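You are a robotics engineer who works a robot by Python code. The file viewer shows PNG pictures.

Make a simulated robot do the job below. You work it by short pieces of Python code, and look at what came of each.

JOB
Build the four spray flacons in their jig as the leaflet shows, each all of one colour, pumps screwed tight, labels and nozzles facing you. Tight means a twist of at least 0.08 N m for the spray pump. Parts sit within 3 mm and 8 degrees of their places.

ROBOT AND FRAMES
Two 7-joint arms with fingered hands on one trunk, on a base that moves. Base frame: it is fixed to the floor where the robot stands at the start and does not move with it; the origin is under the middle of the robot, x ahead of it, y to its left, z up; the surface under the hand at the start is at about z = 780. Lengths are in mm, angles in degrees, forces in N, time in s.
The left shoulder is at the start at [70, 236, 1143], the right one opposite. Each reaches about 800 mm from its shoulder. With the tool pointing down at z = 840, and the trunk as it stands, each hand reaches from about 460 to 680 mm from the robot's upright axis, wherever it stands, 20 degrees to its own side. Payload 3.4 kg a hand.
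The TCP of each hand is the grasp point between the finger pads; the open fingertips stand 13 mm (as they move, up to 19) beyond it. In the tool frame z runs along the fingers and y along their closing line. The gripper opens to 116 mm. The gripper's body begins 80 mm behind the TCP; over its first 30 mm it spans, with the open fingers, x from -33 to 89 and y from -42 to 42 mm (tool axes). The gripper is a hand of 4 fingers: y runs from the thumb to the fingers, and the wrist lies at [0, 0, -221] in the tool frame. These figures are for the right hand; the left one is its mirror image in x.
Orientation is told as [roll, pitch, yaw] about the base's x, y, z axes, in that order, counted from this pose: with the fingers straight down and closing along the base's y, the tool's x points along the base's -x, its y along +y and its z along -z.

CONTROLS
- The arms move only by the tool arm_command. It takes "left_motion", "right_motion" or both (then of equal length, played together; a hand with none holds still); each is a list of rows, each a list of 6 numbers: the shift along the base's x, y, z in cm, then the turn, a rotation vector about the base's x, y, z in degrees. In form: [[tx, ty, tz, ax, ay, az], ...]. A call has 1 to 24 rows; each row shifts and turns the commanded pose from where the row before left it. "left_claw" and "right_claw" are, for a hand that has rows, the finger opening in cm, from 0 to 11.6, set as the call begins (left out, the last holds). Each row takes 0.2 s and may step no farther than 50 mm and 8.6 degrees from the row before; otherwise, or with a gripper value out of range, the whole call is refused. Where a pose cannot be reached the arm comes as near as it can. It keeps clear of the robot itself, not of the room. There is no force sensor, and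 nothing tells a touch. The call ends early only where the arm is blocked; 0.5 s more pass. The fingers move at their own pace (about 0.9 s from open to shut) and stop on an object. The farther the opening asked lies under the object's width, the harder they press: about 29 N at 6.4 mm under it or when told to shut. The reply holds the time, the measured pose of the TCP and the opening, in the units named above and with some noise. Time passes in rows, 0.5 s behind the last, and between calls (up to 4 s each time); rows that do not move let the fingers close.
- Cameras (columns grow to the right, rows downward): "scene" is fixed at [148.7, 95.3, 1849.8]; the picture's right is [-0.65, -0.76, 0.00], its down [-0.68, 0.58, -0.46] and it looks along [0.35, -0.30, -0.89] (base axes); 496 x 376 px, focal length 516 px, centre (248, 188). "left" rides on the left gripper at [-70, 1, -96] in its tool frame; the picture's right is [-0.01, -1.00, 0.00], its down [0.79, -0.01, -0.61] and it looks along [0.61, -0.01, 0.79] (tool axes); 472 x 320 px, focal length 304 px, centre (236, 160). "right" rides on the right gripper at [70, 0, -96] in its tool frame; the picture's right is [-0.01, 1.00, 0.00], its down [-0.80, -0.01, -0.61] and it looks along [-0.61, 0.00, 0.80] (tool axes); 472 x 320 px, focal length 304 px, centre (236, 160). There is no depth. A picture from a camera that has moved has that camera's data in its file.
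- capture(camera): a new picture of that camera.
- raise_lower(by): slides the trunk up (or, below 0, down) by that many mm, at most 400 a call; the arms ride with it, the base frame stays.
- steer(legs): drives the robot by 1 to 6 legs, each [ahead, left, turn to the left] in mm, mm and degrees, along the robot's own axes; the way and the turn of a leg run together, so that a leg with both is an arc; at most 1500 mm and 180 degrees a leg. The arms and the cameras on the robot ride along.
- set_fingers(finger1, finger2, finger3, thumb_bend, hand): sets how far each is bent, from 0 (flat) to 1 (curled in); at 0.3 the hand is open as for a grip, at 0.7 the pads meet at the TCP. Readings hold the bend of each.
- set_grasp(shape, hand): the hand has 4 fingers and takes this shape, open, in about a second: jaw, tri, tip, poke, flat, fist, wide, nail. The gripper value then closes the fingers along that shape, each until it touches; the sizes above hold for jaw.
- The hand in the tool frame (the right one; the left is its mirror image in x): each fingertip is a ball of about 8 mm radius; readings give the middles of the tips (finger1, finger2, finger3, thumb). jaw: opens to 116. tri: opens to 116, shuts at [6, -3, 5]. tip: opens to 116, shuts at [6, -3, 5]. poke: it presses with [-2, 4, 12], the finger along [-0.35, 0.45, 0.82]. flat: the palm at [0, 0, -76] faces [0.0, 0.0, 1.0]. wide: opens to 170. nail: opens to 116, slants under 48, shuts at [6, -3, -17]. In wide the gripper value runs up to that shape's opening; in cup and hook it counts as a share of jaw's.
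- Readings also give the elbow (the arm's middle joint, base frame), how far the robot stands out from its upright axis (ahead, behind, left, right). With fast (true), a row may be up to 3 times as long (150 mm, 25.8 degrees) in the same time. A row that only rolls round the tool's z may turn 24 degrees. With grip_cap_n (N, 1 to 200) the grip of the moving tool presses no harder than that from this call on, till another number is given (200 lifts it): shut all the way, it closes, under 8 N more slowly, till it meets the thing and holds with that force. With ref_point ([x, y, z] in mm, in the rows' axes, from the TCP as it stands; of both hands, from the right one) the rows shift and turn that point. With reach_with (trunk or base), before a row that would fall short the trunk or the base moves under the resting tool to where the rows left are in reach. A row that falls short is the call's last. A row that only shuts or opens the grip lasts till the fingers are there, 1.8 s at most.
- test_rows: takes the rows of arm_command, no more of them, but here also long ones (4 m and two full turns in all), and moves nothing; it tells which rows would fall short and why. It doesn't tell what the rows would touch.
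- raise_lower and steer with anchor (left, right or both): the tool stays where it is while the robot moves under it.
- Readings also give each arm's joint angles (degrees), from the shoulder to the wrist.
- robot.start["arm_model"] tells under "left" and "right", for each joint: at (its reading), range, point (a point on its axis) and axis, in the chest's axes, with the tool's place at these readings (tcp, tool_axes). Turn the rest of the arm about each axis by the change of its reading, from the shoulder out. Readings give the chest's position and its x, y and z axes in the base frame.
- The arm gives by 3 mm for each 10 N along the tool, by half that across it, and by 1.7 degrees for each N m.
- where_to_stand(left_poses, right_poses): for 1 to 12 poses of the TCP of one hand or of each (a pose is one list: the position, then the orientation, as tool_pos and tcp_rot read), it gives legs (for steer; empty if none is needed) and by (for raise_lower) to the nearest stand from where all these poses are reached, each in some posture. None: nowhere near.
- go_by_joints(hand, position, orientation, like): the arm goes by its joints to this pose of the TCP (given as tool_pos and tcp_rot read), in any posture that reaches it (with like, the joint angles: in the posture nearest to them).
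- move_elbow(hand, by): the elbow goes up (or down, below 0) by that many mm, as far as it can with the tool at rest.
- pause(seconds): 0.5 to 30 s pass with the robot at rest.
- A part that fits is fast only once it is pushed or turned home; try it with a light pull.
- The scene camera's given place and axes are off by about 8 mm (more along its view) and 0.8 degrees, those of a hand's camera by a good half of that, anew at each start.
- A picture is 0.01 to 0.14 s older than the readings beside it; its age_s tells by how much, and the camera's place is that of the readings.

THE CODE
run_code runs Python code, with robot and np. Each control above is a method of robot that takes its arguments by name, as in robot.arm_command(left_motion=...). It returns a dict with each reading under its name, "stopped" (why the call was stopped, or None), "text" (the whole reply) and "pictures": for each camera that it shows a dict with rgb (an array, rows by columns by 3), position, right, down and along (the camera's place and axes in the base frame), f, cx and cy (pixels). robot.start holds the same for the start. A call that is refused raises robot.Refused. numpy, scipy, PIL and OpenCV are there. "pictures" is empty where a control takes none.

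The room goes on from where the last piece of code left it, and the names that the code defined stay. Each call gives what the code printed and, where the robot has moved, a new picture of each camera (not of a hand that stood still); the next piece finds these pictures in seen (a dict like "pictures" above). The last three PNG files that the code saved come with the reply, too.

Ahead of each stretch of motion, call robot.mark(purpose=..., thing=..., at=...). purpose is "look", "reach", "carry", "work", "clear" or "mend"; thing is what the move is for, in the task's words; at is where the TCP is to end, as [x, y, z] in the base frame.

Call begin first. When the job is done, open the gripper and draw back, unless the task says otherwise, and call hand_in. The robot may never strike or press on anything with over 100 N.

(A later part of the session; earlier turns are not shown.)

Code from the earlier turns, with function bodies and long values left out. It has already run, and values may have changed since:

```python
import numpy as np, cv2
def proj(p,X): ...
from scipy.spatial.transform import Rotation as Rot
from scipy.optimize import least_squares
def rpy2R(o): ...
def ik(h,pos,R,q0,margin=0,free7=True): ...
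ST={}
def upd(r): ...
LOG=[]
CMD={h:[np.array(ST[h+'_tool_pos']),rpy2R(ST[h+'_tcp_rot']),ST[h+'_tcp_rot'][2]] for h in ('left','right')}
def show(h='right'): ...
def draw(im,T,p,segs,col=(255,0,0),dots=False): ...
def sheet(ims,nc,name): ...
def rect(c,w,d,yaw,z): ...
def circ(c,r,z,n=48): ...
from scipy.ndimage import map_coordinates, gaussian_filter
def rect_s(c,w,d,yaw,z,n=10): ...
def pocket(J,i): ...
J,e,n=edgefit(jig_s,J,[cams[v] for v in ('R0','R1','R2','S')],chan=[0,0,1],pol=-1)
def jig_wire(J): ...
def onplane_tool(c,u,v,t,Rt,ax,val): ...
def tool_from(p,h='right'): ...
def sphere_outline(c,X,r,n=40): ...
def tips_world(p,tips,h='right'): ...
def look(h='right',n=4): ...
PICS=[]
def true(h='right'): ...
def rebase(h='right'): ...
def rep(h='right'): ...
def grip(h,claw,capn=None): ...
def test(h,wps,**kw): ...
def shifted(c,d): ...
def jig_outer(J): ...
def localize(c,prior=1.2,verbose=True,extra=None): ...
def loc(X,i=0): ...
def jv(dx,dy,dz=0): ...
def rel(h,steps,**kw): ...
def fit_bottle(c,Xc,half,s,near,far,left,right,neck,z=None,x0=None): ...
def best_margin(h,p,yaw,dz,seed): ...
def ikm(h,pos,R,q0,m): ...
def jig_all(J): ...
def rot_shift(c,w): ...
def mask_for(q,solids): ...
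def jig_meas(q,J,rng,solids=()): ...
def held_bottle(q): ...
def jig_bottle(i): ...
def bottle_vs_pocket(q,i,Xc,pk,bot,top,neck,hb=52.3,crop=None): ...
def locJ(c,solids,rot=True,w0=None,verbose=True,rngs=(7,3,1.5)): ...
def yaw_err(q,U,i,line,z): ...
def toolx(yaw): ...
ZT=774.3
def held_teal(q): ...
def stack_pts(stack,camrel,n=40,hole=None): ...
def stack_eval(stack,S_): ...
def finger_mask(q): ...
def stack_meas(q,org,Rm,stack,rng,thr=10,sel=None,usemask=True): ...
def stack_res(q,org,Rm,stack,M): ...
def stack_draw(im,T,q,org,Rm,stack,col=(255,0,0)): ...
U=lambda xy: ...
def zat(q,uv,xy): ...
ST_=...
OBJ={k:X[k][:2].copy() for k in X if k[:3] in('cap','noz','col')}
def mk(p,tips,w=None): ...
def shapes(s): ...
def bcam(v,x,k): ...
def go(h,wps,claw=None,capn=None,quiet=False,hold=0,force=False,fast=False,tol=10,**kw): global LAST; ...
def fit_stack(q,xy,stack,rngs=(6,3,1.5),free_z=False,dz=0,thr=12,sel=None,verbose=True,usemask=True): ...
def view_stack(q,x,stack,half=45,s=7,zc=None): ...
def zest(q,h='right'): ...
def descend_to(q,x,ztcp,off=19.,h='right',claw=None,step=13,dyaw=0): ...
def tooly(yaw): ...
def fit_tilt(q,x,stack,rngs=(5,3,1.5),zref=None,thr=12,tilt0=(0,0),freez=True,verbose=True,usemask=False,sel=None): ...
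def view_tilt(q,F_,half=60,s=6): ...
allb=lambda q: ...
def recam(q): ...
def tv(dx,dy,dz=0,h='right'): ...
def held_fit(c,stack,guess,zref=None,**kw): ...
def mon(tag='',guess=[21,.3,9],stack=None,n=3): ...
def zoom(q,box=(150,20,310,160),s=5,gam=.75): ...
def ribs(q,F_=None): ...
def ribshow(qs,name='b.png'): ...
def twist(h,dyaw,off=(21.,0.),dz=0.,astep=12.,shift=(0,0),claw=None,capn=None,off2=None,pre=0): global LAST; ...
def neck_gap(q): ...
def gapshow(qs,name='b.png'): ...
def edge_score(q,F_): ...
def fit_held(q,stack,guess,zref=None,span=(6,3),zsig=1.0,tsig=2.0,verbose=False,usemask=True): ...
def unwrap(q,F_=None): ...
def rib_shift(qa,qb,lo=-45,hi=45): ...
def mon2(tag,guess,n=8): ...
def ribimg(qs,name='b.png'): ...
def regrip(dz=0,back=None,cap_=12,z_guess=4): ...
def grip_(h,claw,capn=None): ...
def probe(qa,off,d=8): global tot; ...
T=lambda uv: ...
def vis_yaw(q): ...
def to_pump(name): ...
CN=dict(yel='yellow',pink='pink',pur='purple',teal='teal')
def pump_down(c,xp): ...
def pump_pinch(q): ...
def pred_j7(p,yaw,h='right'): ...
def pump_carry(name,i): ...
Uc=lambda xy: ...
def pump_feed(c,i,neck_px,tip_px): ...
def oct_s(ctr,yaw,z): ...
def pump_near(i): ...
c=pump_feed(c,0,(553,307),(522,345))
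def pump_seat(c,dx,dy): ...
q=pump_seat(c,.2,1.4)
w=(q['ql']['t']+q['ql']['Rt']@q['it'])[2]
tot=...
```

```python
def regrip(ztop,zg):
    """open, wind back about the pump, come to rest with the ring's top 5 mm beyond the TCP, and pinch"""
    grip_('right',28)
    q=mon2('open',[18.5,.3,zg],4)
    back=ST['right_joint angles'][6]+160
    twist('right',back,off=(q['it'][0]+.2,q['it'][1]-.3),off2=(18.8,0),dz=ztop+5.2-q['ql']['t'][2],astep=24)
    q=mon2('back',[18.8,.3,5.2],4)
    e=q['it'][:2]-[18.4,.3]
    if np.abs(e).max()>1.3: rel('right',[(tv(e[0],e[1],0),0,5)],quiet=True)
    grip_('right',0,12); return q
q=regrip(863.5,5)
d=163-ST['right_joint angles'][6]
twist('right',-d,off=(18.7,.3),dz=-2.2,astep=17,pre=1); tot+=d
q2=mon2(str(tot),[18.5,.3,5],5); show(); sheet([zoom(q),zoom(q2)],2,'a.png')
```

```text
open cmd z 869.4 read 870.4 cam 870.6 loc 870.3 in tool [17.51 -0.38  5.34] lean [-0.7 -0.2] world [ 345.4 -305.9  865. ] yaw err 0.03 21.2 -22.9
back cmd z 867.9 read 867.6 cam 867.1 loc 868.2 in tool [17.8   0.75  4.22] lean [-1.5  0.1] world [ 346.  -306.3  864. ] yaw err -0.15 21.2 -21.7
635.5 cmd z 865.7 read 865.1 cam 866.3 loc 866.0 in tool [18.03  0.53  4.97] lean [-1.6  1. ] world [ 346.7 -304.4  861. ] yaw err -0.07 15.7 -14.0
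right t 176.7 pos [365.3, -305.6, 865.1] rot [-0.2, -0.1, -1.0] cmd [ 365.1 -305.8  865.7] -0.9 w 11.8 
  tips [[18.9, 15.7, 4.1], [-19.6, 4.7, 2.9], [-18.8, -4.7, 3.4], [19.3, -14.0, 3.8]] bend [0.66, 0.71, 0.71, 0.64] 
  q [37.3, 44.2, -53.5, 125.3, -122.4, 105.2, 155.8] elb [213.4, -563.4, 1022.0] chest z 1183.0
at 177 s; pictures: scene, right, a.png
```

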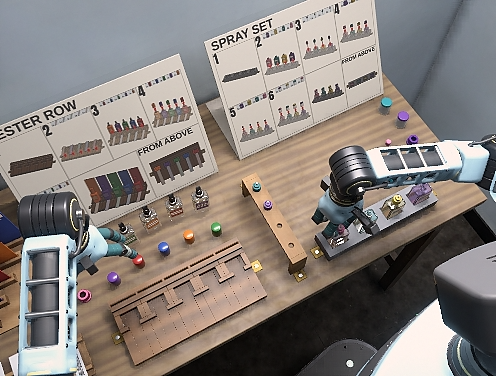

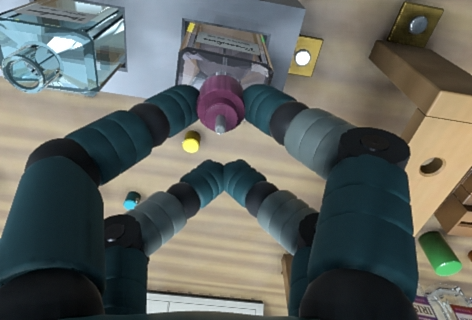

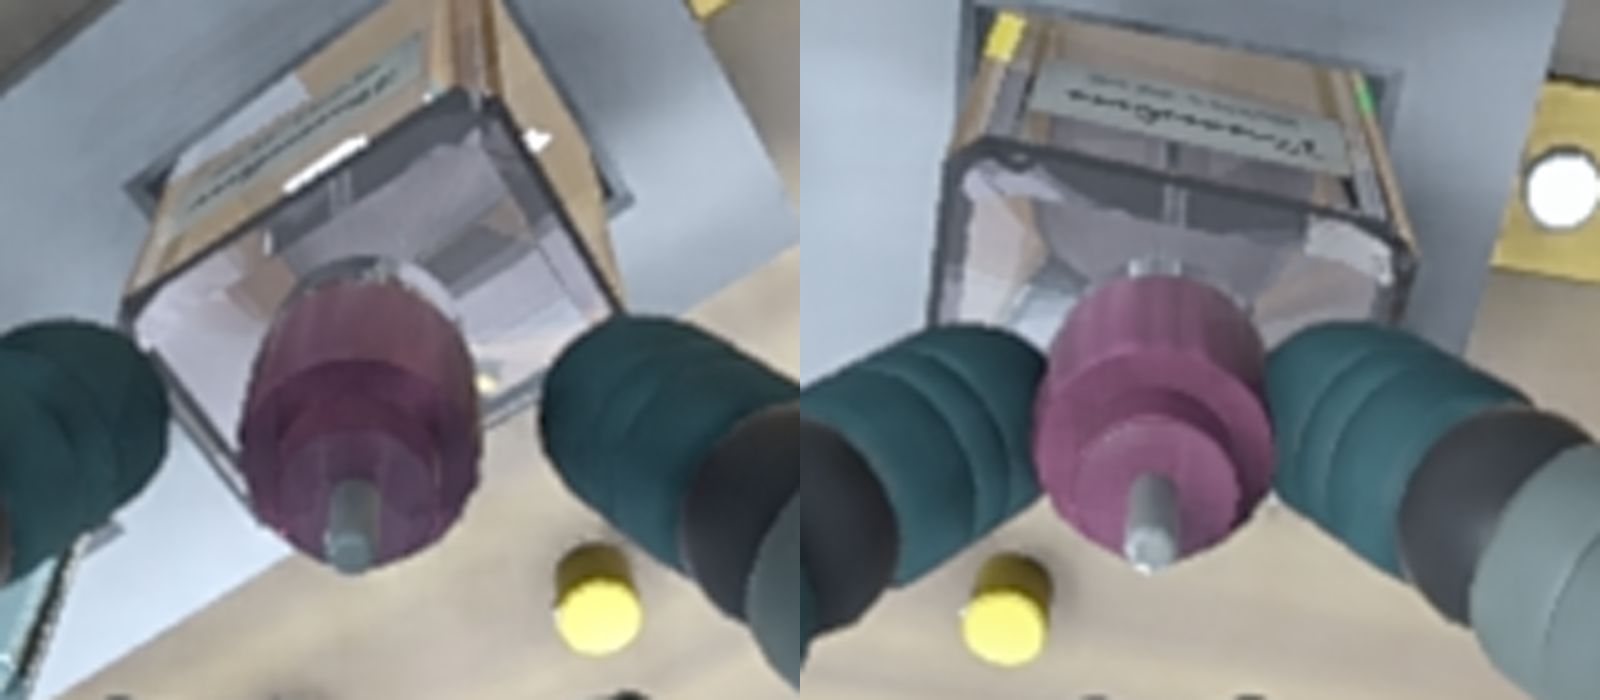

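```python
q=regrip(861.2,4)
twist('right',-(845-tot),off=(18.7,.3),dz=-1.4,astep=17,pre=1); tot=845
L=[mon2(str(tot),[18.5,.3,5],8)]
while ST['right_joint angles'][6]<130:
    q,rs=probe(L[-1],(18.7,.3)); L.append(q)
    if rs[0]>3: break
ribimg(L); sheet([zoom(q,(165,40,285,145),3) for q in L[-4:]],4,'a.png')
```

```text
open cmd z 865.7 read 865.6 cam 866.8 loc 866.4 in tool [19.06 -1.73  4.16] lean [-0.5 -0.1] world [ 345.5 -306.5  862.3] yaw err 0.01 22.4 -22.3
back cmd z 865.6 read 865.5 cam 866.2 loc 865.8 in tool [18.13  0.68  5.1 ] lean [-1.4  0.1] world [ 345.9 -307.1  860.8] yaw err -0.24 22.4 -22.3
845 cmd z 864.2 read 863.7 cam 864.1 loc 864.2 in tool [17.98  1.7   4.87] lean [-0.6  1.3] world [ 344.1 -305.5  859.3] yaw err -0.19 15.9 -12.7
853 cmd z 864.2 read 863.3 cam 863.3 loc 863.9 in tool [18.01  1.72  4.66] lean [-0.6  1.3] world [ 344.1 -305.5  859.3] yaw err -0.22 15.9 -12.7
   ribs (np.float64(0.0), np.float64(0.94), np.float64(0.94)) j7 66.5
861 cmd z 864.1 read 863.1 cam 863.9 loc 863.8 in tool [18.48  1.81  3.72] lean [-0.6  1.1] world [ 344.6 -303.4  860.2] yaw err -0.17 15.9 -12.7
   ribs (np.float64(0.5), np.float64(0.93), np.float64(0.92)) j7 73.8
869 cmd z 864.1 read 863.5 cam 864.6 loc 863.6 in tool [18.43  1.82  3.8 ] lean [-0.8  1.4] world [ 343.9 -304.2  859.9] yaw err -0.15 15.9 -12.7
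   ribs (np.float64(-0.25), np.float64(0.96), np.float64(0.96)) j7 81.1
877 cmd z 864.0 read 863.9 cam 863.8 loc 863.7 in tool [18.64  1.84  3.82] lean [-0.1  0.9] world [ 344.4 -304.8  859.9] yaw err -0.09 15.9 -12.7
   ribs (np.float64(0.5), np.float64(0.96), np.float64(0.94)) j7 88.2
885 cmd z 863.9 read 864.1 cam 865.1 loc 863.7 in tool [18.88  1.29  2.93] lean [1.1 0.5] world [ 345.  -305.   860.8] yaw err -0.03 15.9 -12.7
   ribs (np.float64(3.5), np.float64(0.88), np.float64(0.26)) j7 95.1
at 190 s; pictures: scene, right, b.png, a.png
```

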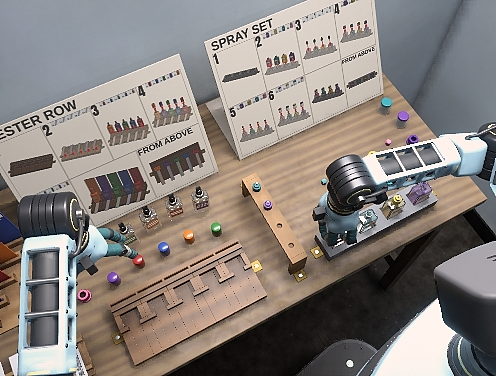

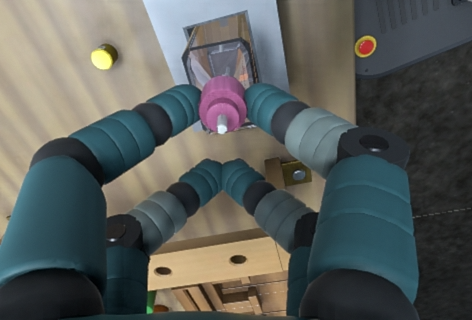

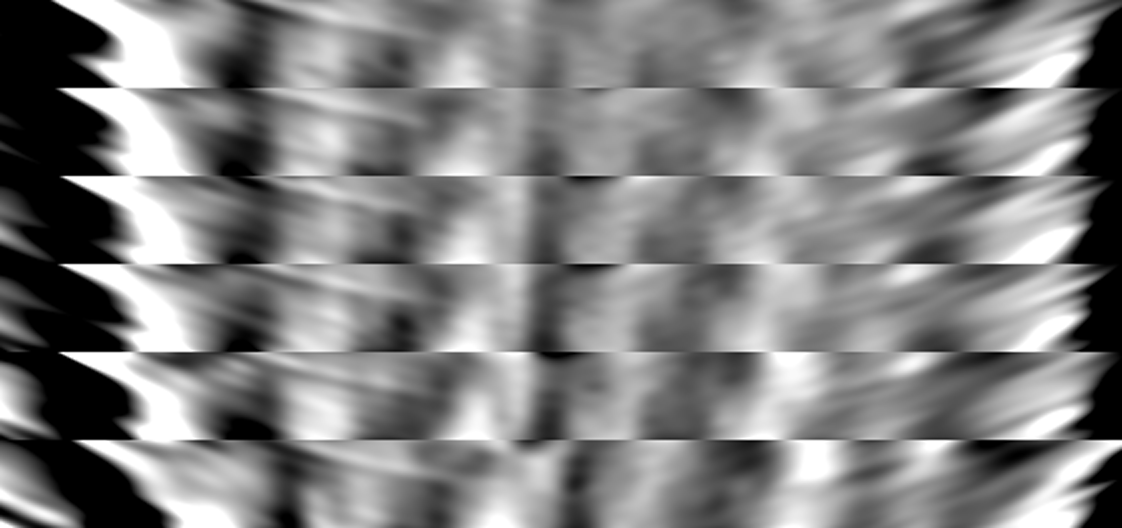

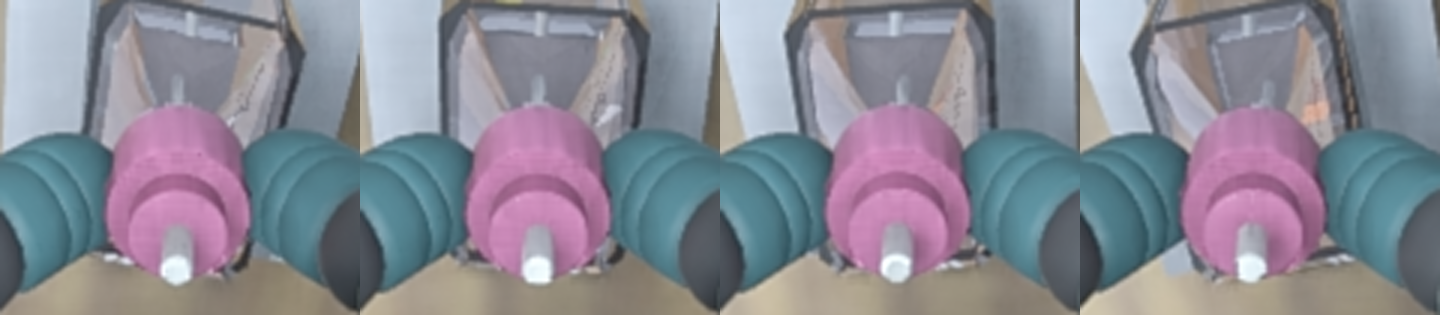

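```python
def tighten(q,capn=26,nmax=5,goal=17):
    upd(robot.arm_command(right_motion=[[0.]*6]*3,right_claw=0,grip_cap_n=capn)); print(ST['right_fingertips'])
    L=[mon2('hard',q['it'],8)]; turned=0;slip=0
    for k in range(nmax):
        q,rs=probe(L[-1],(18.7,.5)); L.append(q); turned+=8-rs[0]; slip+=rs[0]; print('   turned',turned,'slip',slip,ST['right_fingertips'],'rot',ST['right_tcp_rot'])
        if turned>=goal or ST['right_fingertips'][0][1]-ST['right_fingertips'][3][1]<22 or slip>18: break
    return L
L=tighten(L[-1],nmax=3)
ribimg(L); sheet([zoom(q,(165,40,285,145),3) for q in L[-4:]],4,'a.png')
```

```text
[[19.5, 15.2, 4.0], [-19.1, 3.3, 4.6], [-19.2, -5.3, 4.2], [18.1, -12.9, 3.2]]
hard cmd z 863.9 read 863.9 cam 864.8 loc 863.4 in tool [18.7   1.67  2.83] lean [0.8 0.9] world [ 344.6 -304.5  860.7] yaw err -0.03 15.2 -12.9
893 cmd z 863.9 read 862.3 cam 863.6 loc 863.5 in tool [18.6   1.58  2.91] lean [ 0.6 -0. ] world [ 345.  -305.9  860.7] yaw err -0.07 16.0 -12.9
   ribs (np.float64(2.75), np.float64(0.93), np.float64(0.52)) j7 103.0
   turned 5.25 slip 2.75 [[19.0, 16.0, 4.1], [-19.1, 3.3, 4.6], [-19.2, -5.3, 4.2], [18.1, -12.9, 3.2]] rot [0.1, 0.2, 57.2]
901 cmd z 863.8 read 864.0 cam 863.5 loc 863.6 in tool [16.74  1.79  3.02] lean [-0.9  0.7] world [ 345.3 -302.2  860.7] yaw err 0.07 16.0 -12.4
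   ribs (np.float64(4.25), np.float64(0.83), np.float64(-0.03)) j7 110.3
   turned 9.0 slip 7.0 [[19.0, 16.0, 4.1], [-19.1, 3.3, 4.6], [-18.5, -6.6, 3.6], [19.0, -12.4, 3.1]] rot [0.1, 0.2, 49.2]
909 cmd z 863.8 read 863.2 cam 864.2 loc 863.6 in tool [18.38  1.01  3.17] lean [0.2 0.1] world [ 345.2 -306.5  860.4] yaw err -0.18 16.0 -13.7
   ribs (np.float64(8.0), np.float64(0.81), np.float64(-0.61)) j7 117.4
   turned 9.0 slip 15.0 [[19.0, 16.0, 4.1], [-19.7, 4.7, 4.5], [-18.5, -6.6, 3.6], [20.1, -13.7, 3.9]] rot [0.2, 0.0, 41.1]
at 193 s; pictures: scene, right, b.png, a.png
```

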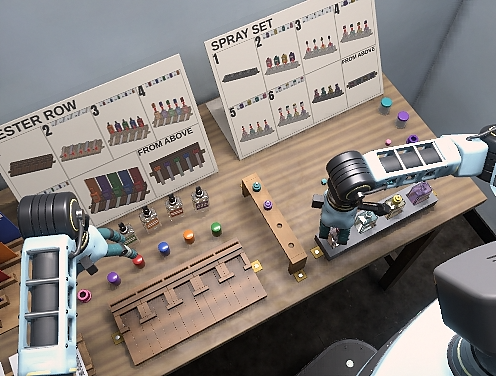

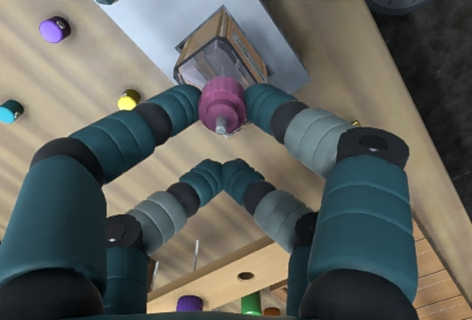

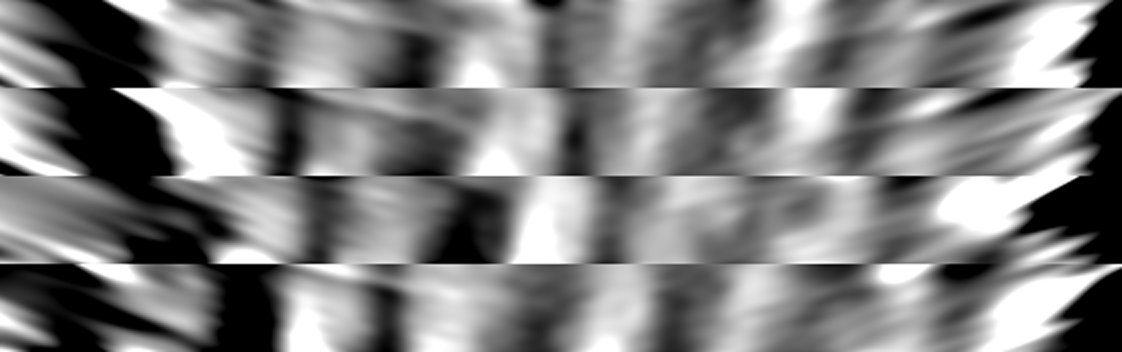

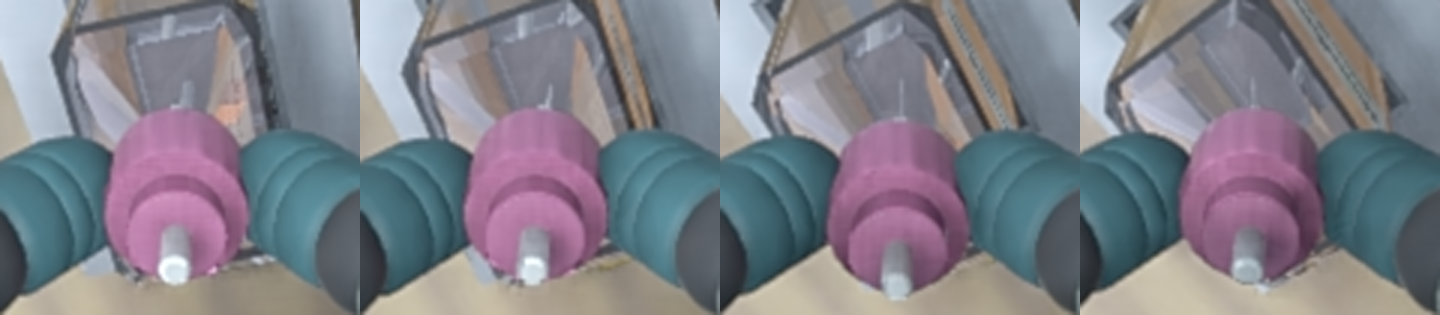

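```python
def rel_pose(qa,qb,base=None):
    """camera motion from qa to qb, by dense alignment of the jig's top and the table in the pictures"""
    base=base or qa; H,Wd=qa['rgb'].shape[:2]
    ga=gaussian_filter(qa['rgbf'].mean(2),.8); gb=gaussian_filter(qb['rgbf'].mean(2),.8)
    ga=ga/gaussian_filter(ga,5); gb=gb/gaussian_filter(gb,5)
    vv,uu=np.mgrid[3:H-3,3:Wd-3]; vv=vv.ravel();uu=uu.ravel()
    d=base['along'][None]+np.outer((uu-236)/base['f'],base['right'])+np.outer((vv-160)/base['f'],base['down'])
    def hit(z): return base['position']+d*((z-base['position'][2])/np.minimum(d[:,2],-1e-3))[:,None]
    a=np.radians(J[2]); ex=np.array([np.cos(a),np.sin(a),0]); ey=np.array([-np.sin(a),np.cos(a),0]); c0=np.r_[J[:2],0]
    Pj=hit(J[3]); inj=(np.abs((Pj-c0)@ex)<31.5)&(np.abs((Pj-c0)@ey)<144.5)
    Pt=hit(ZT); P=np.where(inj[:,None],Pj,Pt)
    solids=allb(base)+[[rect(J,J[5],J[6],J[2],ZT),rect(J,J[5],J[6],J[2],J[3]-3)]]*0+[[circ(pocket(J,i),11,z) for z in (840,876)] for i in range(4)]+[[circ(OBJ[k],15 if k[:3]!='noz' else 8,z) for z in (ZT,812 if k[:3]=='cap' else 793)] for k in OBJ if k[:3] in('cap','col','noz')]+[[rect([459,-220.5],32,230,-11.4,z) for z in (ZT,876)]]
    m=mask_for(base,solids)|cv2.dilate(finger_mask(qa)|finger_mask(qb),np.ones((13,13),np.uint8))
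    side=mask_for(base,[[rect(J,J[5],J[6],J[2],ZT),rect(J,J[5],J[6],J[2],J[3])]])
    ok=(m[vv,uu]==0)&(inj|((side[vv,uu]==0)&((Pt-c0)@ex>-58)&((Pt-c0)@ex<260)&(np.abs((Pt-c0)@ey)<190)))&(vv<300)
    gy,gx=np.gradient(ga); ok&=np.hypot(gx,gy)[vv,uu]>.002
    P=P[ok]; Ia=ga[vv[ok],uu[ok]]
    def cam(w):
        M=Rot.from_rotvec(np.radians(w[3:])).as_matrix(); q=dict(base); q['position']=base['t']+w[:3]+M@(base['position']-base['t'])
        for k in ('right','down','along'): q[k]=M@base[k]
        return q
    def f(w):
        uv=proj(cam(w),P); return np.r_[(map_coordinates(gb,[uv[:,1],uv[:,0]],order=1,mode='nearest')-Ia)/.006,w[3:5]/.02]
    best=None
    for w0 in (np.zeros(6),np.r_[qb['t']-qa['t'],0,0,0]):
        s=least_squares(f,w0,loss='cauchy',diff_step=None,x_scale=[1,1,1,.2,.2,.2],jac=lambda w:np.stack([(f(w+e*h_)-f(w-e*h_))/(2*h_) for e,h_ in zip(np.eye(6),[.1,.1,.1,.03,.03,.03])],1),max_nfev=30)
        if best is None or s.cost<best.cost: best=s
    w=best.x; return base['Rt'].T@w[:3],w[3:],ok.sum()
qa=L[-1]; r0=ST['right_tcp_rot']
robot.mark(purpose='clear',thing='pink spray pump',at=[float(v) for v in CMD['right'][0]])
grip_('right',28,12); qb=mon2('open',[18.5,.5,3.5],10); print(r0,ST['right_tcp_rot'])
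print([np.array2string(np.asarray(v),precision=3) for v in rel_pose(qa,qb,qa['ql'])])
for i,j in ((41,42),(53,54)): print([np.array2string(np.asarray(v),precision=3) for v in rel_pose(PICS[i],PICS[j],PICS[i]['ql'])])
```

```text
open cmd z 863.8 read 863.5 cam 864.5 loc 863.8 in tool [17.85  1.71  3.58] lean [-0.3  0.2] world [ 345.4 -305.5  860.2] yaw err -0.29 22.2 -21.3
[0.2, 0.0, 41.1] [0.4, -0.1, 41.0]
['[ 0.227 -0.389 -0.392]', '[ 0.166 -0.081 -0.083]', '18205']
['[0.442 0.262 2.161]', '[-0.016 -0.082 -0.087]', '14360']
['[ 0.094 -0.183  0.447]', '[-0.02  -0.018 -0.04 ]', '20429']
at 195 s; pictures: scene, right
```

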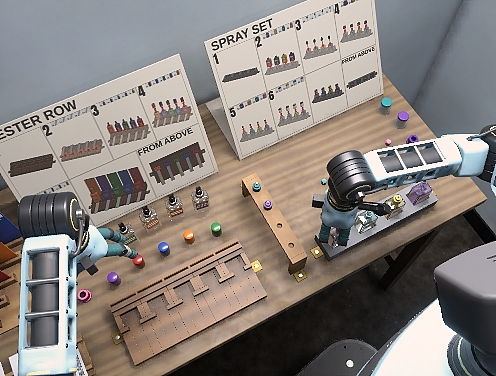

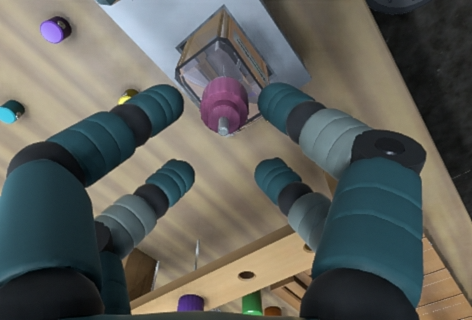

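```python
robot.mark(purpose='work',thing='pink spray pump',at=[float(v) for v in CMD['right'][0]])
e=qb['it'][:2]-[18.6,.3]; rel('right',[(tv(e[0],e[1],1.0),0,5)],quiet=True)
grip_('right',0,200); print(ST['right_fingertips'],ST['clock'])
upd(robot.arm_command(right_motion=[[0.]*6]*2)); print(ST['right_fingertips'],ST['clock'])
L=[mon2('hard',[18.6,.3,4.5],8)]
for k in range(2):
    q,rs=probe(L[-1],(18.7,.3)); L.append(q); print(ST['right_fingertips'],ST['right_tcp_rot'])
    if ST['right_fingertips'][0][1]-ST['right_fingertips'][3][1]<22: break
ribimg(L); sheet([zoom(q,(165,40,285,145),3) for q in L[-4:]],4,'a.png')
```

```text
[[19.1, 16.9, 4.9], [-19.0, 7.5, 5.4], [-18.9, -7.9, 5.2], [19.3, -17.5, 5.3]] 196.4
[[19.6, 15.5, 4.1], [-19.2, 4.3, 4.1], [-18.8, -5.0, 3.8], [17.5, -11.1, 3.2]] 197.3
hard cmd z 864.8 read 864.2 cam 863.8 loc 864.1 in tool [17.97  1.52  4.53] lean [-1.4  1.8] world [ 344.5 -304.2  859.6] yaw err -0.36 15.5 -11.1
917 cmd z 864.7 read 865.3 cam 865.0 loc 864.5 in tool [17.85  1.42  4.4 ] lean [-1.5  1.3] world [ 345.7 -304.2  860.1] yaw err -0.12 15.5 -11.1
   ribs (np.float64(3.0), np.float64(0.97), np.float64(0.54)) j7 124.9
[[19.6, 15.5, 4.1], [-19.2, 4.3, 4.1], [-18.8, -5.0, 3.8], [17.5, -11.1, 3.2]] [0.3, -0.1, 33.1]
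925 cmd z 864.7 read 864.9 cam 864.3 loc 864.8 in tool [17.7   1.5   4.28] lean [-1.1  1.5] world [ 345.3 -304.3  860.5] yaw err 0.01 15.5 -11.1
   ribs (np.float64(4.5), np.float64(0.96), np.float64(0.2)) j7 131.9
[[19.6, 15.5, 4.1], [-19.2, 4.3, 4.1], [-18.8, -5.0, 3.8], [17.5, -11.1, 3.2]] [0.4, -0.1, 25.3]
at 199 s; pictures: scene, right, b.png, a.png
```

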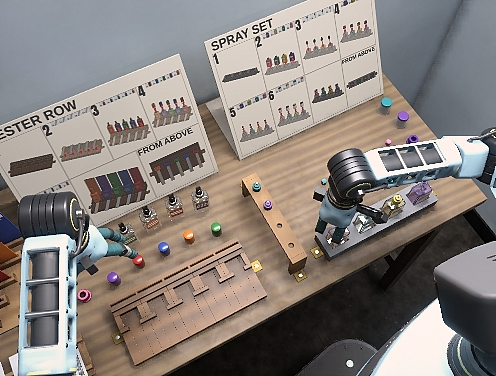

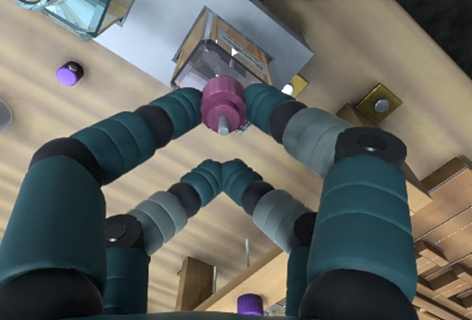

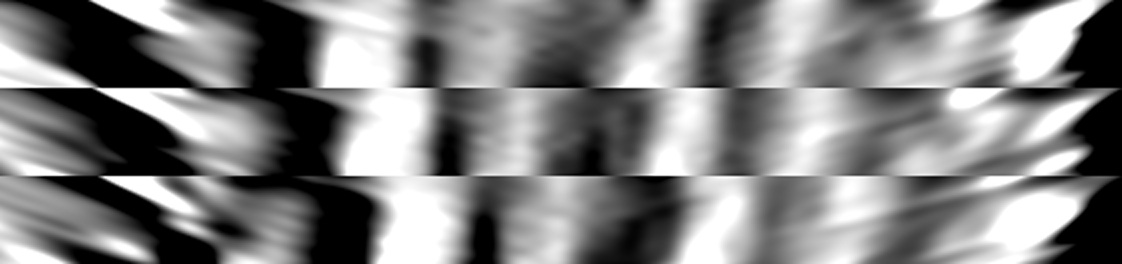

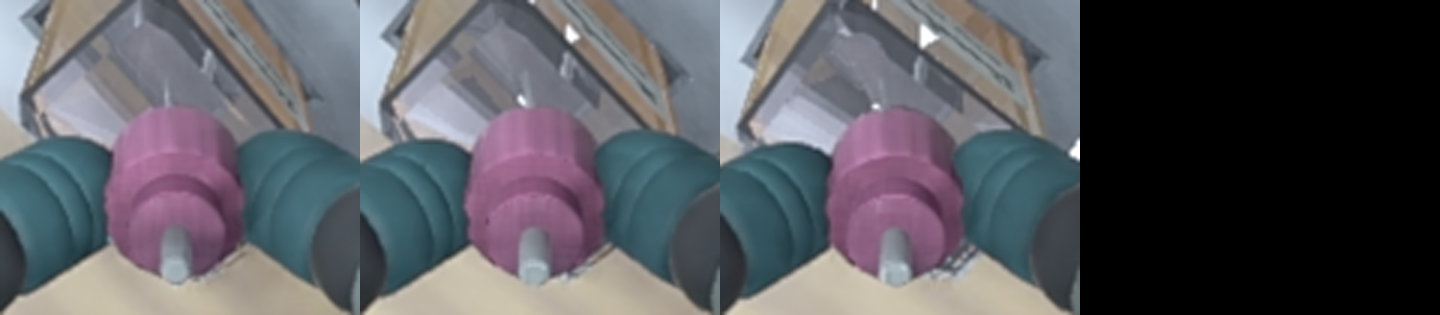

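```python
def release_measure(qa,name):
    r0=ST['right_tcp_rot']
    robot.mark(purpose='clear',thing=CN[name]+' spray pump',at=[float(v) for v in CMD['right'][0]])
    grip_('right',28,12); qb=mon2('open',[18.5,.5,3.5],8); print(r0,ST['right_tcp_rot'])
    dt,dr,n=rel_pose(qa,qb,qa['ql']); print(np.array2string(dt,precision=2),np.array2string(dr,precision=3),'torque ~',round(-dr[2]/1.7,3),'with side force',round(-dr[2]/1.7-dt[1]/.15*.018,3)); return qb
qb=release_measure(L[-1],'pink')
```

```text
open cmd z 864.7 read 865.4 cam 866.2 loc 865.2 in tool [18.55 -0.59  5.11] lean [-0.4 -0.2] world [ 345.2 -306.2  860.1] yaw err -0.08 23.6 -22.5
[0.4, -0.1, 25.3] [0.3, 0.0, 25.1]
[ 0.25  0.29 -0.47] [ 0.002 -0.08  -0.141] torque ~ 0.083 with side force 0.049
at 200 s; pictures: scene, right
```

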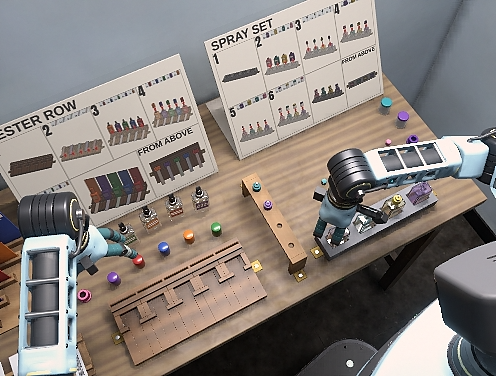

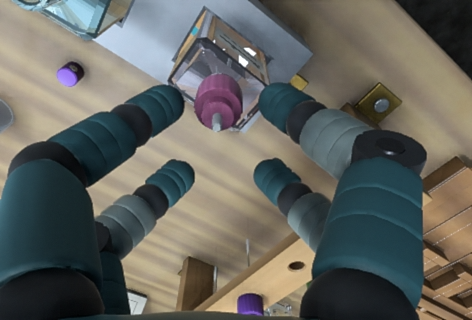

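```python
import inspect
c,xp=to_pump('pump_pur')
```

```text
right t 203.3 pos [482.2, -243.0, 896.0] rot [-0.1, -0.2, -101.8] cmd [ 480.1 -244.   897. ] 258.5 w 29.6 
  tips [[18.9, 21.9, 4.5], [-18.2, 22.3, 3.9], [-18.8, -21.6, 4.0], [18.0, -23.0, 4.3]] bend [0.6, 0.6, 0.6, 0.6] 
  q [73.8, 30.0, -80.7, 93.8, -103.9, 92.0, -105.6] elb [313.6, -499.3, 1118.9] chest z 1180.6
  true [ 482.2 -244.1  896.6] err [ 2.13 -0.08 -0.38] ang [-0.28 -0.09 -0.21]
fit [ 485.85 -224.99    0.  ] 210 0.35 in tool [19.51 -0.13 36.01]
at 203 s; pictures: scene, right, a.png
```

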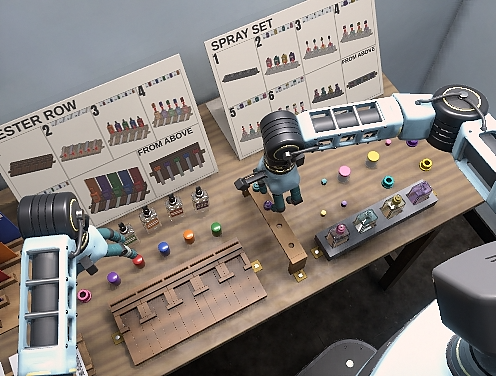

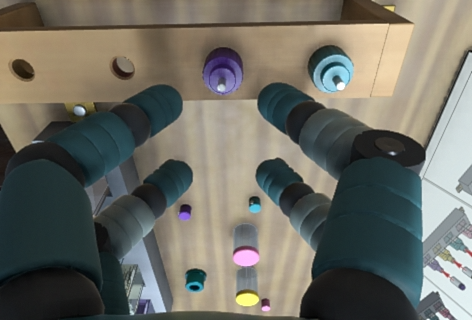

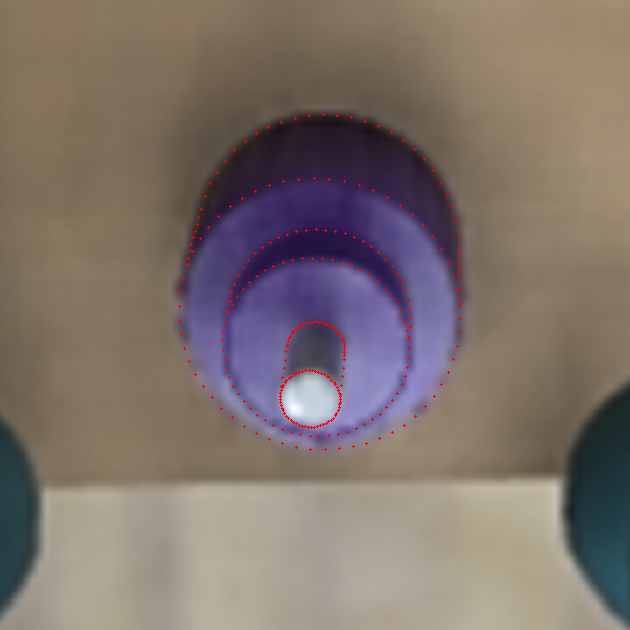

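```python
q=pump_down(c,xp)
if 7<q['it'][2]<11.5:
    g=pump_pinch(q); sheet([view_tilt(g,*g['F'])] if False else [cv2.resize(g['rgb'][0:160,150:310],None,fx=4,fy=4,interpolation=cv2.INTER_CUBIC)],1,'a.png')
```

```text
d [-0.4  0.9] dz -27.1
in tool [18.32  0.04 11.05] lean [-1.4 -0.3] world [ 486.1 -225.5  859.8] 199 0.22
[480.8, -243.8, 871.1] [ 482.3 -243.4  870.9] [ 479.7 -243.1  869.9]
in tool [17.42 -0.12 11.26] lean [-1.7 -0.1] world [ 485.7 -225.9  859.5] 183 0.21
[[18.3, 16.3, 4.8], [-19.5, 8.5, 4.9], [-19.4, -10.4, 5.3], [18.3, -17.1, 5.1]]
at 206 s; pictures: scene, right, a.png
```

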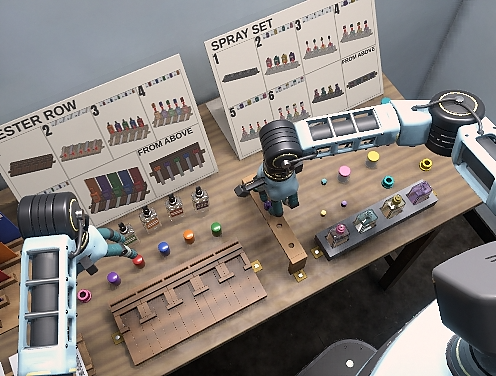

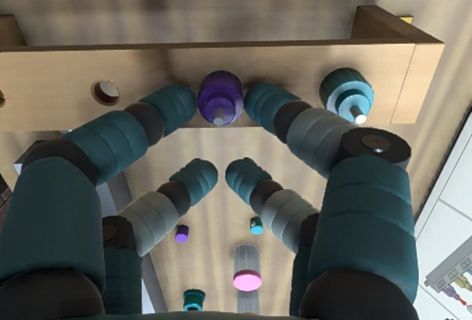

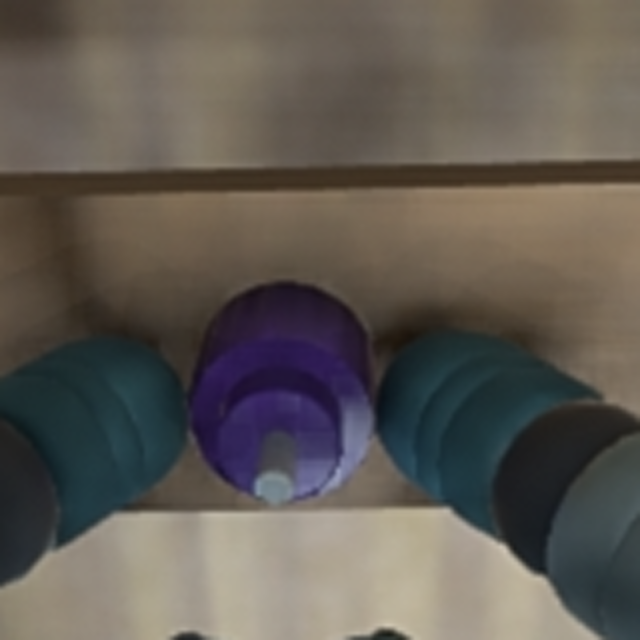

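```python
upd(robot.arm_command(right_motion=[[0.]*6])); print(ST['right_fingertips'])
g=look(n=4); g['F']=fit_held(g,ST_['pump'],[18.,.3,11],verbose=True); it=g['Rt'].T@(g['F'][0]-g['t'])
if abs(it[0]-18.4)<2.2 and it[2]<12.5: c=pump_carry('pur',3)
```

```text
[[19.6, 14.1, 4.1], [-19.7, 4.2, 3.8], [-18.8, -7.7, 4.3], [18.4, -14.7, 3.9]]
in tool [15.7  -0.13 10.89] lean [-2.8  0.9] world [ 485.2 -227.5  859.8] 143 0.13
at 207 s; pictures: scene
```

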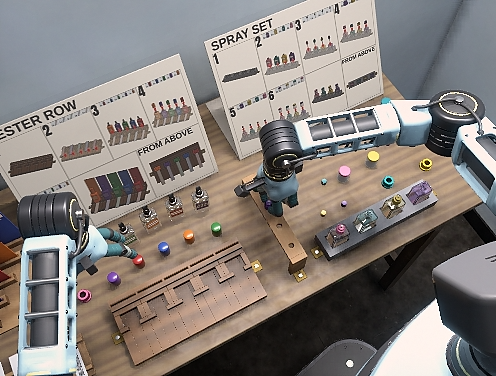

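```python
g=look(n=6); g['F']=fit_held(g,ST_['pump'],[16.,.3,11],verbose=True)
im=cv2.resize(g['rgb'][30:190,140:300],None,fx=6,fy=6,interpolation=cv2.INTER_CUBIC); T=lambda uv:(np.asarray(uv)-[140,30])*6+2.5
stack_draw(im,T,g,*g['F']); sheet([im],1,'a.png')
for l in LOG[-60:]:
    pass
print(ST['right_fingertips'],ST['right_width'])
```

```text
in tool [15.7  -0.13 10.88] lean [-2.8  1. ] world [ 485.2 -227.5  859.9] 144 0.13
[[19.6, 14.1, 4.1], [-19.7, 4.2, 3.8], [-18.8, -7.7, 4.3], [18.4, -14.7, 3.9]] 11.7
at 207 s; pictures: a.png
```

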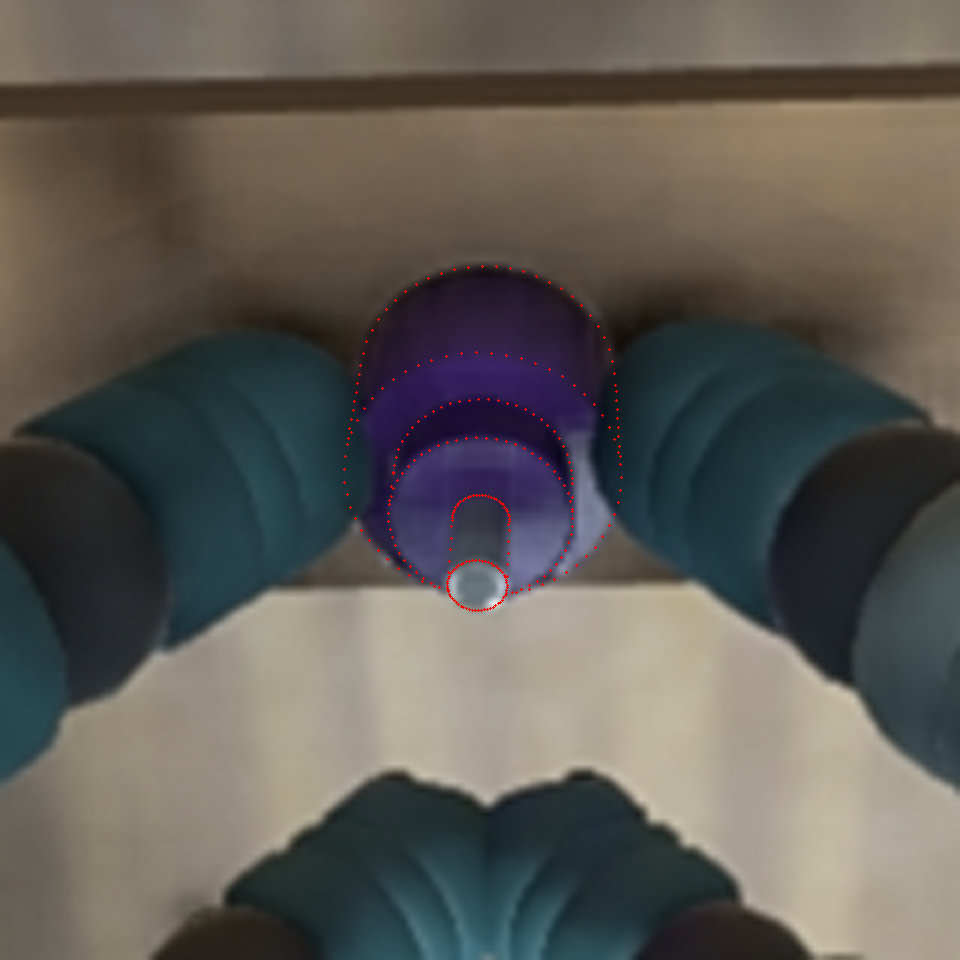

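```python
for k,p_ in enumerate(PICS):
    if 'F' in p_:
        it=p_['Rt'].T@(p_['F'][0]-p_['t'])
        print(k,'t',np.round(p_['t'],1),'it',np.round(it,2),'lean',np.degrees((p_['Rt'].T@p_['F'][1][:,2])[:2]).round(1),'tips',p_['tips'][0],p_['tips'][3])
```

```text
37 t [ 327.3 -464.6  873.3] it [22.1  0.3  6.7] lean [0.1 1.2] tips [19.3 14.1  4.1] [ 17.8 -13.5   4.3]
38 t [ 326.6 -465.9  871.2] it [21.4 -0.   6.3] lean [-0.7  1.4] tips [19.3 14.1  4.1] [ 17.8 -13.5   4.3]
39 t [ 294.8 -451.1  870.6] it [22.1  0.   4.8] lean [ 0.1 -0.1] tips [19.7 14.9  3.5] [ 17.8 -13.5   4.3]
40 t [ 316.  -422.8  868.2] it [22.6 -0.2  5.3] lean [-1.4  0.2] tips [19.7 14.9  3.5] [ 17.8 -13.5   4.3]
41 t [ 338.7 -451.5  867.9] it [22.9 -0.6  4.9] lean [-0.6  0.7] tips [19.1 12.7  3.7] [ 17.8 -13.5   4.3]
42 t [ 338.  -451.5  865.8] it [23.5 -0.2 -0.5] lean [8.7 1.6] tips [18.9 22.1  4.2] [ 17.8 -21.9   5.1]
43 t [ 325.5 -463.9  866.1] it [18.2  1.3  3.3] lean [-1.3 -0.5] tips [18.9 22.1  4.2] [ 17.8 -21.9   5.1]
44 t [ 324.3 -462.3  868.1] it [17.6  0.9  5. ] lean [-1.2  0.3] tips [18.9 18.1  5.7] [ 19.7 -15.9   5.5]
45 t [ 296.6 -449.3  867.4] it [18.1  1.4  3.5] lean [-2.   0.5] tips [19.2 16.1  3.9] [ 18.9 -13.1   3.9]
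46 t [ 296.6 -449.3  867.4] it [18.   1.4  3.8] lean [-2.1  0.5] tips [19.2 16.1  3.9] [ 18.9 -13.1   3.9]
47 t [ 296.2 -446.3  866.6] it [18.3  1.4  3. ] lean [-2.   0.1] tips [19.2 16.1  3.9] [ 18.9 -13.1   3.9]
48 t [ 301.4 -432.8  865.8] it [18.4  1.5  2.5] lean [-1.9  1.5] tips [19.2 16.1  3.9] [ 18.9 -13.1   3.9]
49 t [ 314.6 -426.7  866.1] it [18.4  1.7  2.9] lean [-0.9  2. ] tips [19.2 16.1  3.9] [ 18.9 -13.1   3.9]
50 t [ 327.5 -431.8  866. ] it [18.1  1.5  4. ] lean [-0.1  1.8] tips [19.2 16.1  3.9] [ 18.9 -13.1   3.9]
51 t [ 333.1 -445.2  864.5] it [17.9  1.3  4. ] lean [-0.   0.5] tips [19.2 16.1  3.9] [ 18.9 -13.1   3.9]
52 t [ 332.8 -448.2  863.5] it [18.   1.3  3.9] lean [0.2 0.6] tips [19.2 16.1  3.9] [ 18.9 -13.1   3.9]
53 t [ 331.4 -456.3  864.1] it [17.9  1.2  4. ] lean [0.1 0.1] tips [19.2 16.1  3.9] [ 18.9 -13.1   3.9]
54 t [ 331.2 -456.4  863.7] it [16.2  1.7  3. ] lean [-0.7 -0.1] tips [19.5 22.6  4.6] [ 19.  -23.2   4.4]
55 t [ 325.1 -463.2  866.3] it [18.6  0.6  5.4] lean [-1.4 -0.3] tips [19.2 22.3  4.8] [ 18.9 -22.3   4.7]
56 t [ 326.5 -463.   865.7] it [18.1  0.1  5.4] lean [-1.4 -0.5] tips [19.  16.6  4.5] [ 19.3 -16.8   4.1]
57 t [ 313.4 -464.4  866.2] it [18.   0.5  5.1] lean [-1.   0.5] tips [19.1 14.7  3.4] [ 18.8 -13.9   3.5]
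58 t [ 310.1 -463.1  865.7] it [17.9  0.4  5. ] lean [-1.   0.3] tips [19.1 14.7  3.4] [ 18.8 -13.9   3.5]
59 t [ 299.4 -437.2  863.2] it [18.1  0.5  4.7] lean [-0.4  0. ] tips [19.1 14.7  3.4] [ 18.8 -13.9   3.5]
60 t [ 301.9 -437.2  865.5] it [18.1  0.4  4.3] lean [-0.3  0.5] tips [19.1 14.7  3.4] [ 18.8 -13.9   3.5]
61 t [ 329.  -431.9  864.1] it [18.7  0.2  3.7] lean [-0.4 -1. ] tips [19.1 14.7  3.4] [ 18.8 -13.9   3.5]
62 t [ 332.4 -433.9  863.4] it [19.6  0.1  3.4] lean [-0.4 -0.7] tips [19.1 14.7  3.4] [ 19.2 -14.6   3.8]
63 t [ 332.4 -433.9  863.3] it [19.9 -0.   3.5] lean [ 0.  -0.6] tips [19.1 14.7  3.4] [ 18.8 -15.1   4. ]
64 t [ 334.5 -435.8  863.9] it [19.2  0.1  3.5] lean [-0.5 -0.7] tips [19.1 14.7  3.4] [ 18.8 -15.1   4. ]
65 t [ 334.8 -438.1  862.4] it [19.2  0.3  3.4] lean [-0.8 -0.4] tips [19.3 14.   3.1] [ 17.5 -13.7   3.8]
66 t [ 334.6 -439.4  862.3] it [19.   0.4  3.4] lean [-1.4 -0.2] tips [19.3 14.   3.1] [ 18.2 -13.3   4.2]
67 t [ 336.8 -444.4  862.2] it [18.9  0.2  3.5] lean [-1.1 -0.2] tips [19.3 14.   3.1] [ 18.2 -13.3   4.2]
68 t [ 336.2 -445.4  862.4] it [18.9  0.1  3.7] lean [-1.  -0.1] tips [19.3 14.   3.1] [ 17.4 -13.8   3.9]
69 t [ 343.2 -449.5  863. ] it [24.3 -0.4  3.8] lean [ 0.4 -0.2] tips [18.8  1.7 -2.2] [18.6 -6.3  1.1]
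70 t [ 337.3 -449.   862. ] it [19.4 -0.2  3.5] lean [-1.2 -0. ] tips [19.  25.3  4.7] [ 18.3 -24.    5.1]
72 t [ 432.4 -232.4  868.6] it [17.8  0.7  9.8] lean [-2.  -0.4] tips [19.  22.9  5.7] [ 17.7 -21.2   4.5]
73 t [ 432.1 -232.   868.7] it [17.7  0.4  9.6] lean [-1.5  0.1] tips [18.2 16.5  5.1] [ 18.  -15.7   5.4]
74 t [ 360.  -318.5  941.3] it [17.5  0.7  9. ] lean [-1.5  1.2] tips [18.8 15.2  5.3] [ 18.4 -14.5   3.7]
75 t [ 359.1 -317.   887.7] it [17.5  0.7  9. ] lean [-1.4  0.9] tips [18.8 15.2  5.3] [ 18.4 -14.5   3.7]
76 t [ 359.2 -315.2  872.2] it [17.3  0.6  7.7] lean [-0.9  1.4] tips [19.5 14.5  3.4] [ 18.4 -14.5   3.7]
77 t [ 363.9 -303.6  871. ] it [18.4 -0.   6.4] lean [-0.1 -0.2] tips [19.5 14.5  3.4] [ 18.8 -14.9   4.1]
78 t [ 363.8 -303.4  870.6] it [17.5 -0.4  5.3] lean [-0.7 -0.2] tips [18.6 21.2  3.3] [ 18.7 -22.9   3.6]
79 t [ 358.9 -318.3  867.1] it [17.8  0.8  4.2] lean [-1.5  0.1] tips [18.6 21.2  3.3] [ 19.  -21.7   4.2]
80 t [ 365.6 -303.3  866.3] it [18.   0.5  5. ] lean [-1.6  1. ] tips [18.9 15.7  4.1] [ 19.3 -14.    3.8]
81 t [ 365.4 -302.9  866.8] it [19.1 -1.7  4.2] lean [-0.5 -0.1] tips [19.1 22.4  5.6] [ 18.9 -22.3   5.6]
82 t [ 359.  -320.3  866.2] it [18.1  0.7  5.1] lean [-1.4  0.1] tips [19.1 22.4  5.6] [ 18.9 -22.3   5.6]
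83 t [ 341.  -287.7  864.1] it [18.   1.7  4.9] lean [-0.6  1.3] tips [19.  15.9  4.4] [ 19.  -12.7   3.9]
84 t [ 342.7 -287.2  863.3] it [18.   1.7  4.7] lean [-0.6  1.3] tips [19.  15.9  4.4] [ 19.  -12.7   3.9]
85 t [ 347.2 -285.   863.9] it [18.5  1.8  3.7] lean [-0.6  1.1] tips [19.  15.9  4.4] [ 19.  -12.7   3.9]
86 t [ 348.3 -286.3  864.6] it [18.4  1.8  3.8] lean [-0.8  1.4] tips [19.  15.9  4.4] [ 19.  -12.7   3.9]
87 t [ 350.8 -287.3  863.8] it [18.6  1.8  3.8] lean [-0.1  0.9] tips [19.  15.9  4.4] [ 19.  -12.7   3.9]
88 t [ 354.2 -288.3  865.1] it [18.9  1.3  2.9] lean [1.1 0.5] tips [19.  15.9  4.4] [ 19.  -12.7   3.9]
89 t [ 353.9 -288.3  864.8] it [18.7  1.7  2.8] lean [0.8 0.9] tips [19.5 15.2  4. ] [ 18.1 -12.9   3.2]
90 t [ 356.8 -291.2  863.6] it [18.6  1.6  2.9] lean [ 0.6 -0. ] tips [19.  16.   4.1] [ 18.1 -12.9   3.2]
91 t [ 357.3 -291.1  863.5] it [16.7  1.8  3. ] lean [-0.9  0.7] tips [19.  16.   4.1] [ 19.  -12.4   3.1]
92 t [ 360.  -294.   864.2] it [18.4  1.   3.2] lean [0.2 0.1] tips [19.  16.   4.1] [ 20.1 -13.7   3.9]
93 t [ 360.1 -294.3  864.5] it [17.9  1.7  3.6] lean [-0.3  0.2] tips [19.7 22.2  5.2] [ 19.6 -21.3   5.4]
94 t [ 360.1 -292.4  863.8] it [18.   1.5  4.5] lean [-1.4  1.8] tips [19.6 15.5  4.1] [ 17.5 -11.1   3.2]
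95 t [ 361.9 -294.2  865. ] it [17.9  1.4  4.4] lean [-1.5  1.3] tips [19.6 15.5  4.1] [ 17.5 -11.1   3.2]
96 t [ 362.6 -297.2  864.3] it [17.7  1.5  4.3] lean [-1.1  1.5] tips [19.6 15.5  4.1] [ 17.5 -11.1   3.2]
97 t [ 361.4 -296.8  866.2] it [18.6 -0.6  5.1] lean [-0.4 -0.2] tips [19.6 23.6  4.9] [ 17.7 -22.5   5.2]
99 t [ 482.3 -243.4  870.9] it [18.3  0.  11.1] lean [-1.4 -0.3] tips [18.9 21.9  4.5] [ 18.  -23.    4.3]
100 t [ 482.3 -243.   870.7] it [17.4 -0.1 11.3] lean [-1.7 -0.1] tips [18.3 16.3  4.8] [ 18.3 -17.1   5.1]
101 t [ 482.2 -242.9  870.7] it [15.7 -0.1 10.9] lean [-2.8  0.9] tips [19.6 14.1  4.1] [ 18.4 -14.7   3.9]
102 t [ 482.2 -242.9  870.7] it [15.7 -0.1 10.9] lean [-2.8  1. ] tips [19.6 14.1  4.1] [ 18.4 -14.7   3.9]
at 207 s; pictures: none, as the robot has not moved
```

```python
robot.mark(purpose='mend',thing='purple spray pump',at=[float(v) for v in CMD['right'][0]+[0,0,-2.3]])
grip_('right',25)
q=look(n=5); q['F']=fit_held(q,ST_['pump'],[17.5,.3,11],verbose=True); q['it']=q['Rt'].T@(q['F'][0]-q['t'])
e=q['it']-[18.7,.2,8.7]
rel('right',[(tv(e[0],e[1],-e[2]),0,5)],quiet=True)
q=look(n=5); q['F']=fit_held(q,ST_['pump'],[18.6,.3,8.7],verbose=True); q['it']=q['Rt'].T@(q['F'][0]-q['t']); print(ST['right_tool_pos'],CMD['right'][0])
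```

```text
in tool [16.78 -0.16 10.95] lean [-1.8 -0.2] world [ 485.4 -226.5  859.8] 200 0.26
in tool [18.5   0.46  8.68] lean [-1.6  0. ] world [ 484.9 -226.6  859.3] 202 0.25
[480.8, -244.7, 867.7] [ 479.  -244.9  867.6]
at 208 s; pictures: scene, right
```

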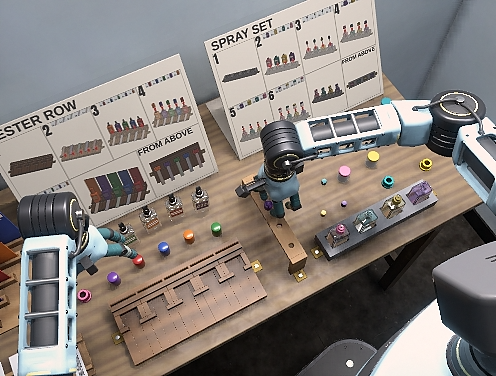

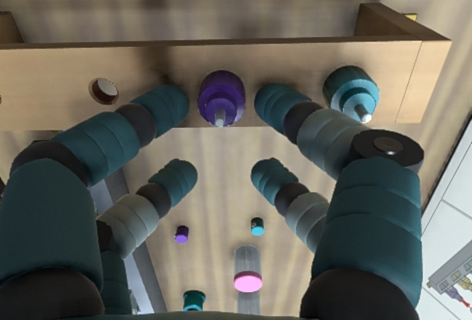

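```python
robot.mark(purpose='reach',thing='purple spray pump',at=[float(v) for v in CMD['right'][0]])
grip_('right',0,11); upd(robot.arm_command(right_motion=[[0.]*6])); print(ST['right_fingertips'])
g=look(n=4); g['F']=fit_held(g,ST_['pump'],[18.4,.3,9],verbose=True); it=g['Rt'].T@(g['F'][0]-g['t'])
if abs(it[0]-18.4)<2.2 and it[2]<12.5: c=pump_carry('pur',3)
```

```text
[[19.3, 13.8, 3.6], [-19.0, 3.7, 4.2], [-18.6, -7.4, 4.1], [18.2, -15.1, 4.4]]
in tool [19.65 -1.04  9.07] lean [ 1.8 -2. ] world [ 483.9 -225.3  858.8] 149 0.13
yaw 279
right t 214.1 pos [304.6, -536.7, 943.1] rot [-0.1, -0.1, -81.3] cmd [ 305.4 -536.   942. ] 279.0 w 12.3 
  tips [[19.1, 13.3, 3.8], [-19.0, 3.7, 4.2], [-18.6, -7.4, 4.1], [18.2, -15.1, 4.4]] bend [0.67, 0.72, 0.71, 0.63] 
  q [67.5, 106.3, -73.8, 135.2, -89.6, 81.8, -158.8] elb [31.8, -659.6, 1207.1] chest z 1181.7
  true [ 305.4 -535.2  943. ] err [-0.02  0.78  0.96] ang [-0.21  0.03 -0.32]
in tool [20.08 -1.16  9.01] lean [ 0.2 -0.6] world [ 301.2 -515.5  934. ] 151 0.13
locJ [ 0.13  0.71 -0.13  0.01  0.    0.01] 38 0.09 [ 305.5 -534.5  942.8]
neck in tool [18.5  0.  85.1]
at 214 s; pictures: scene, right, a.png
```

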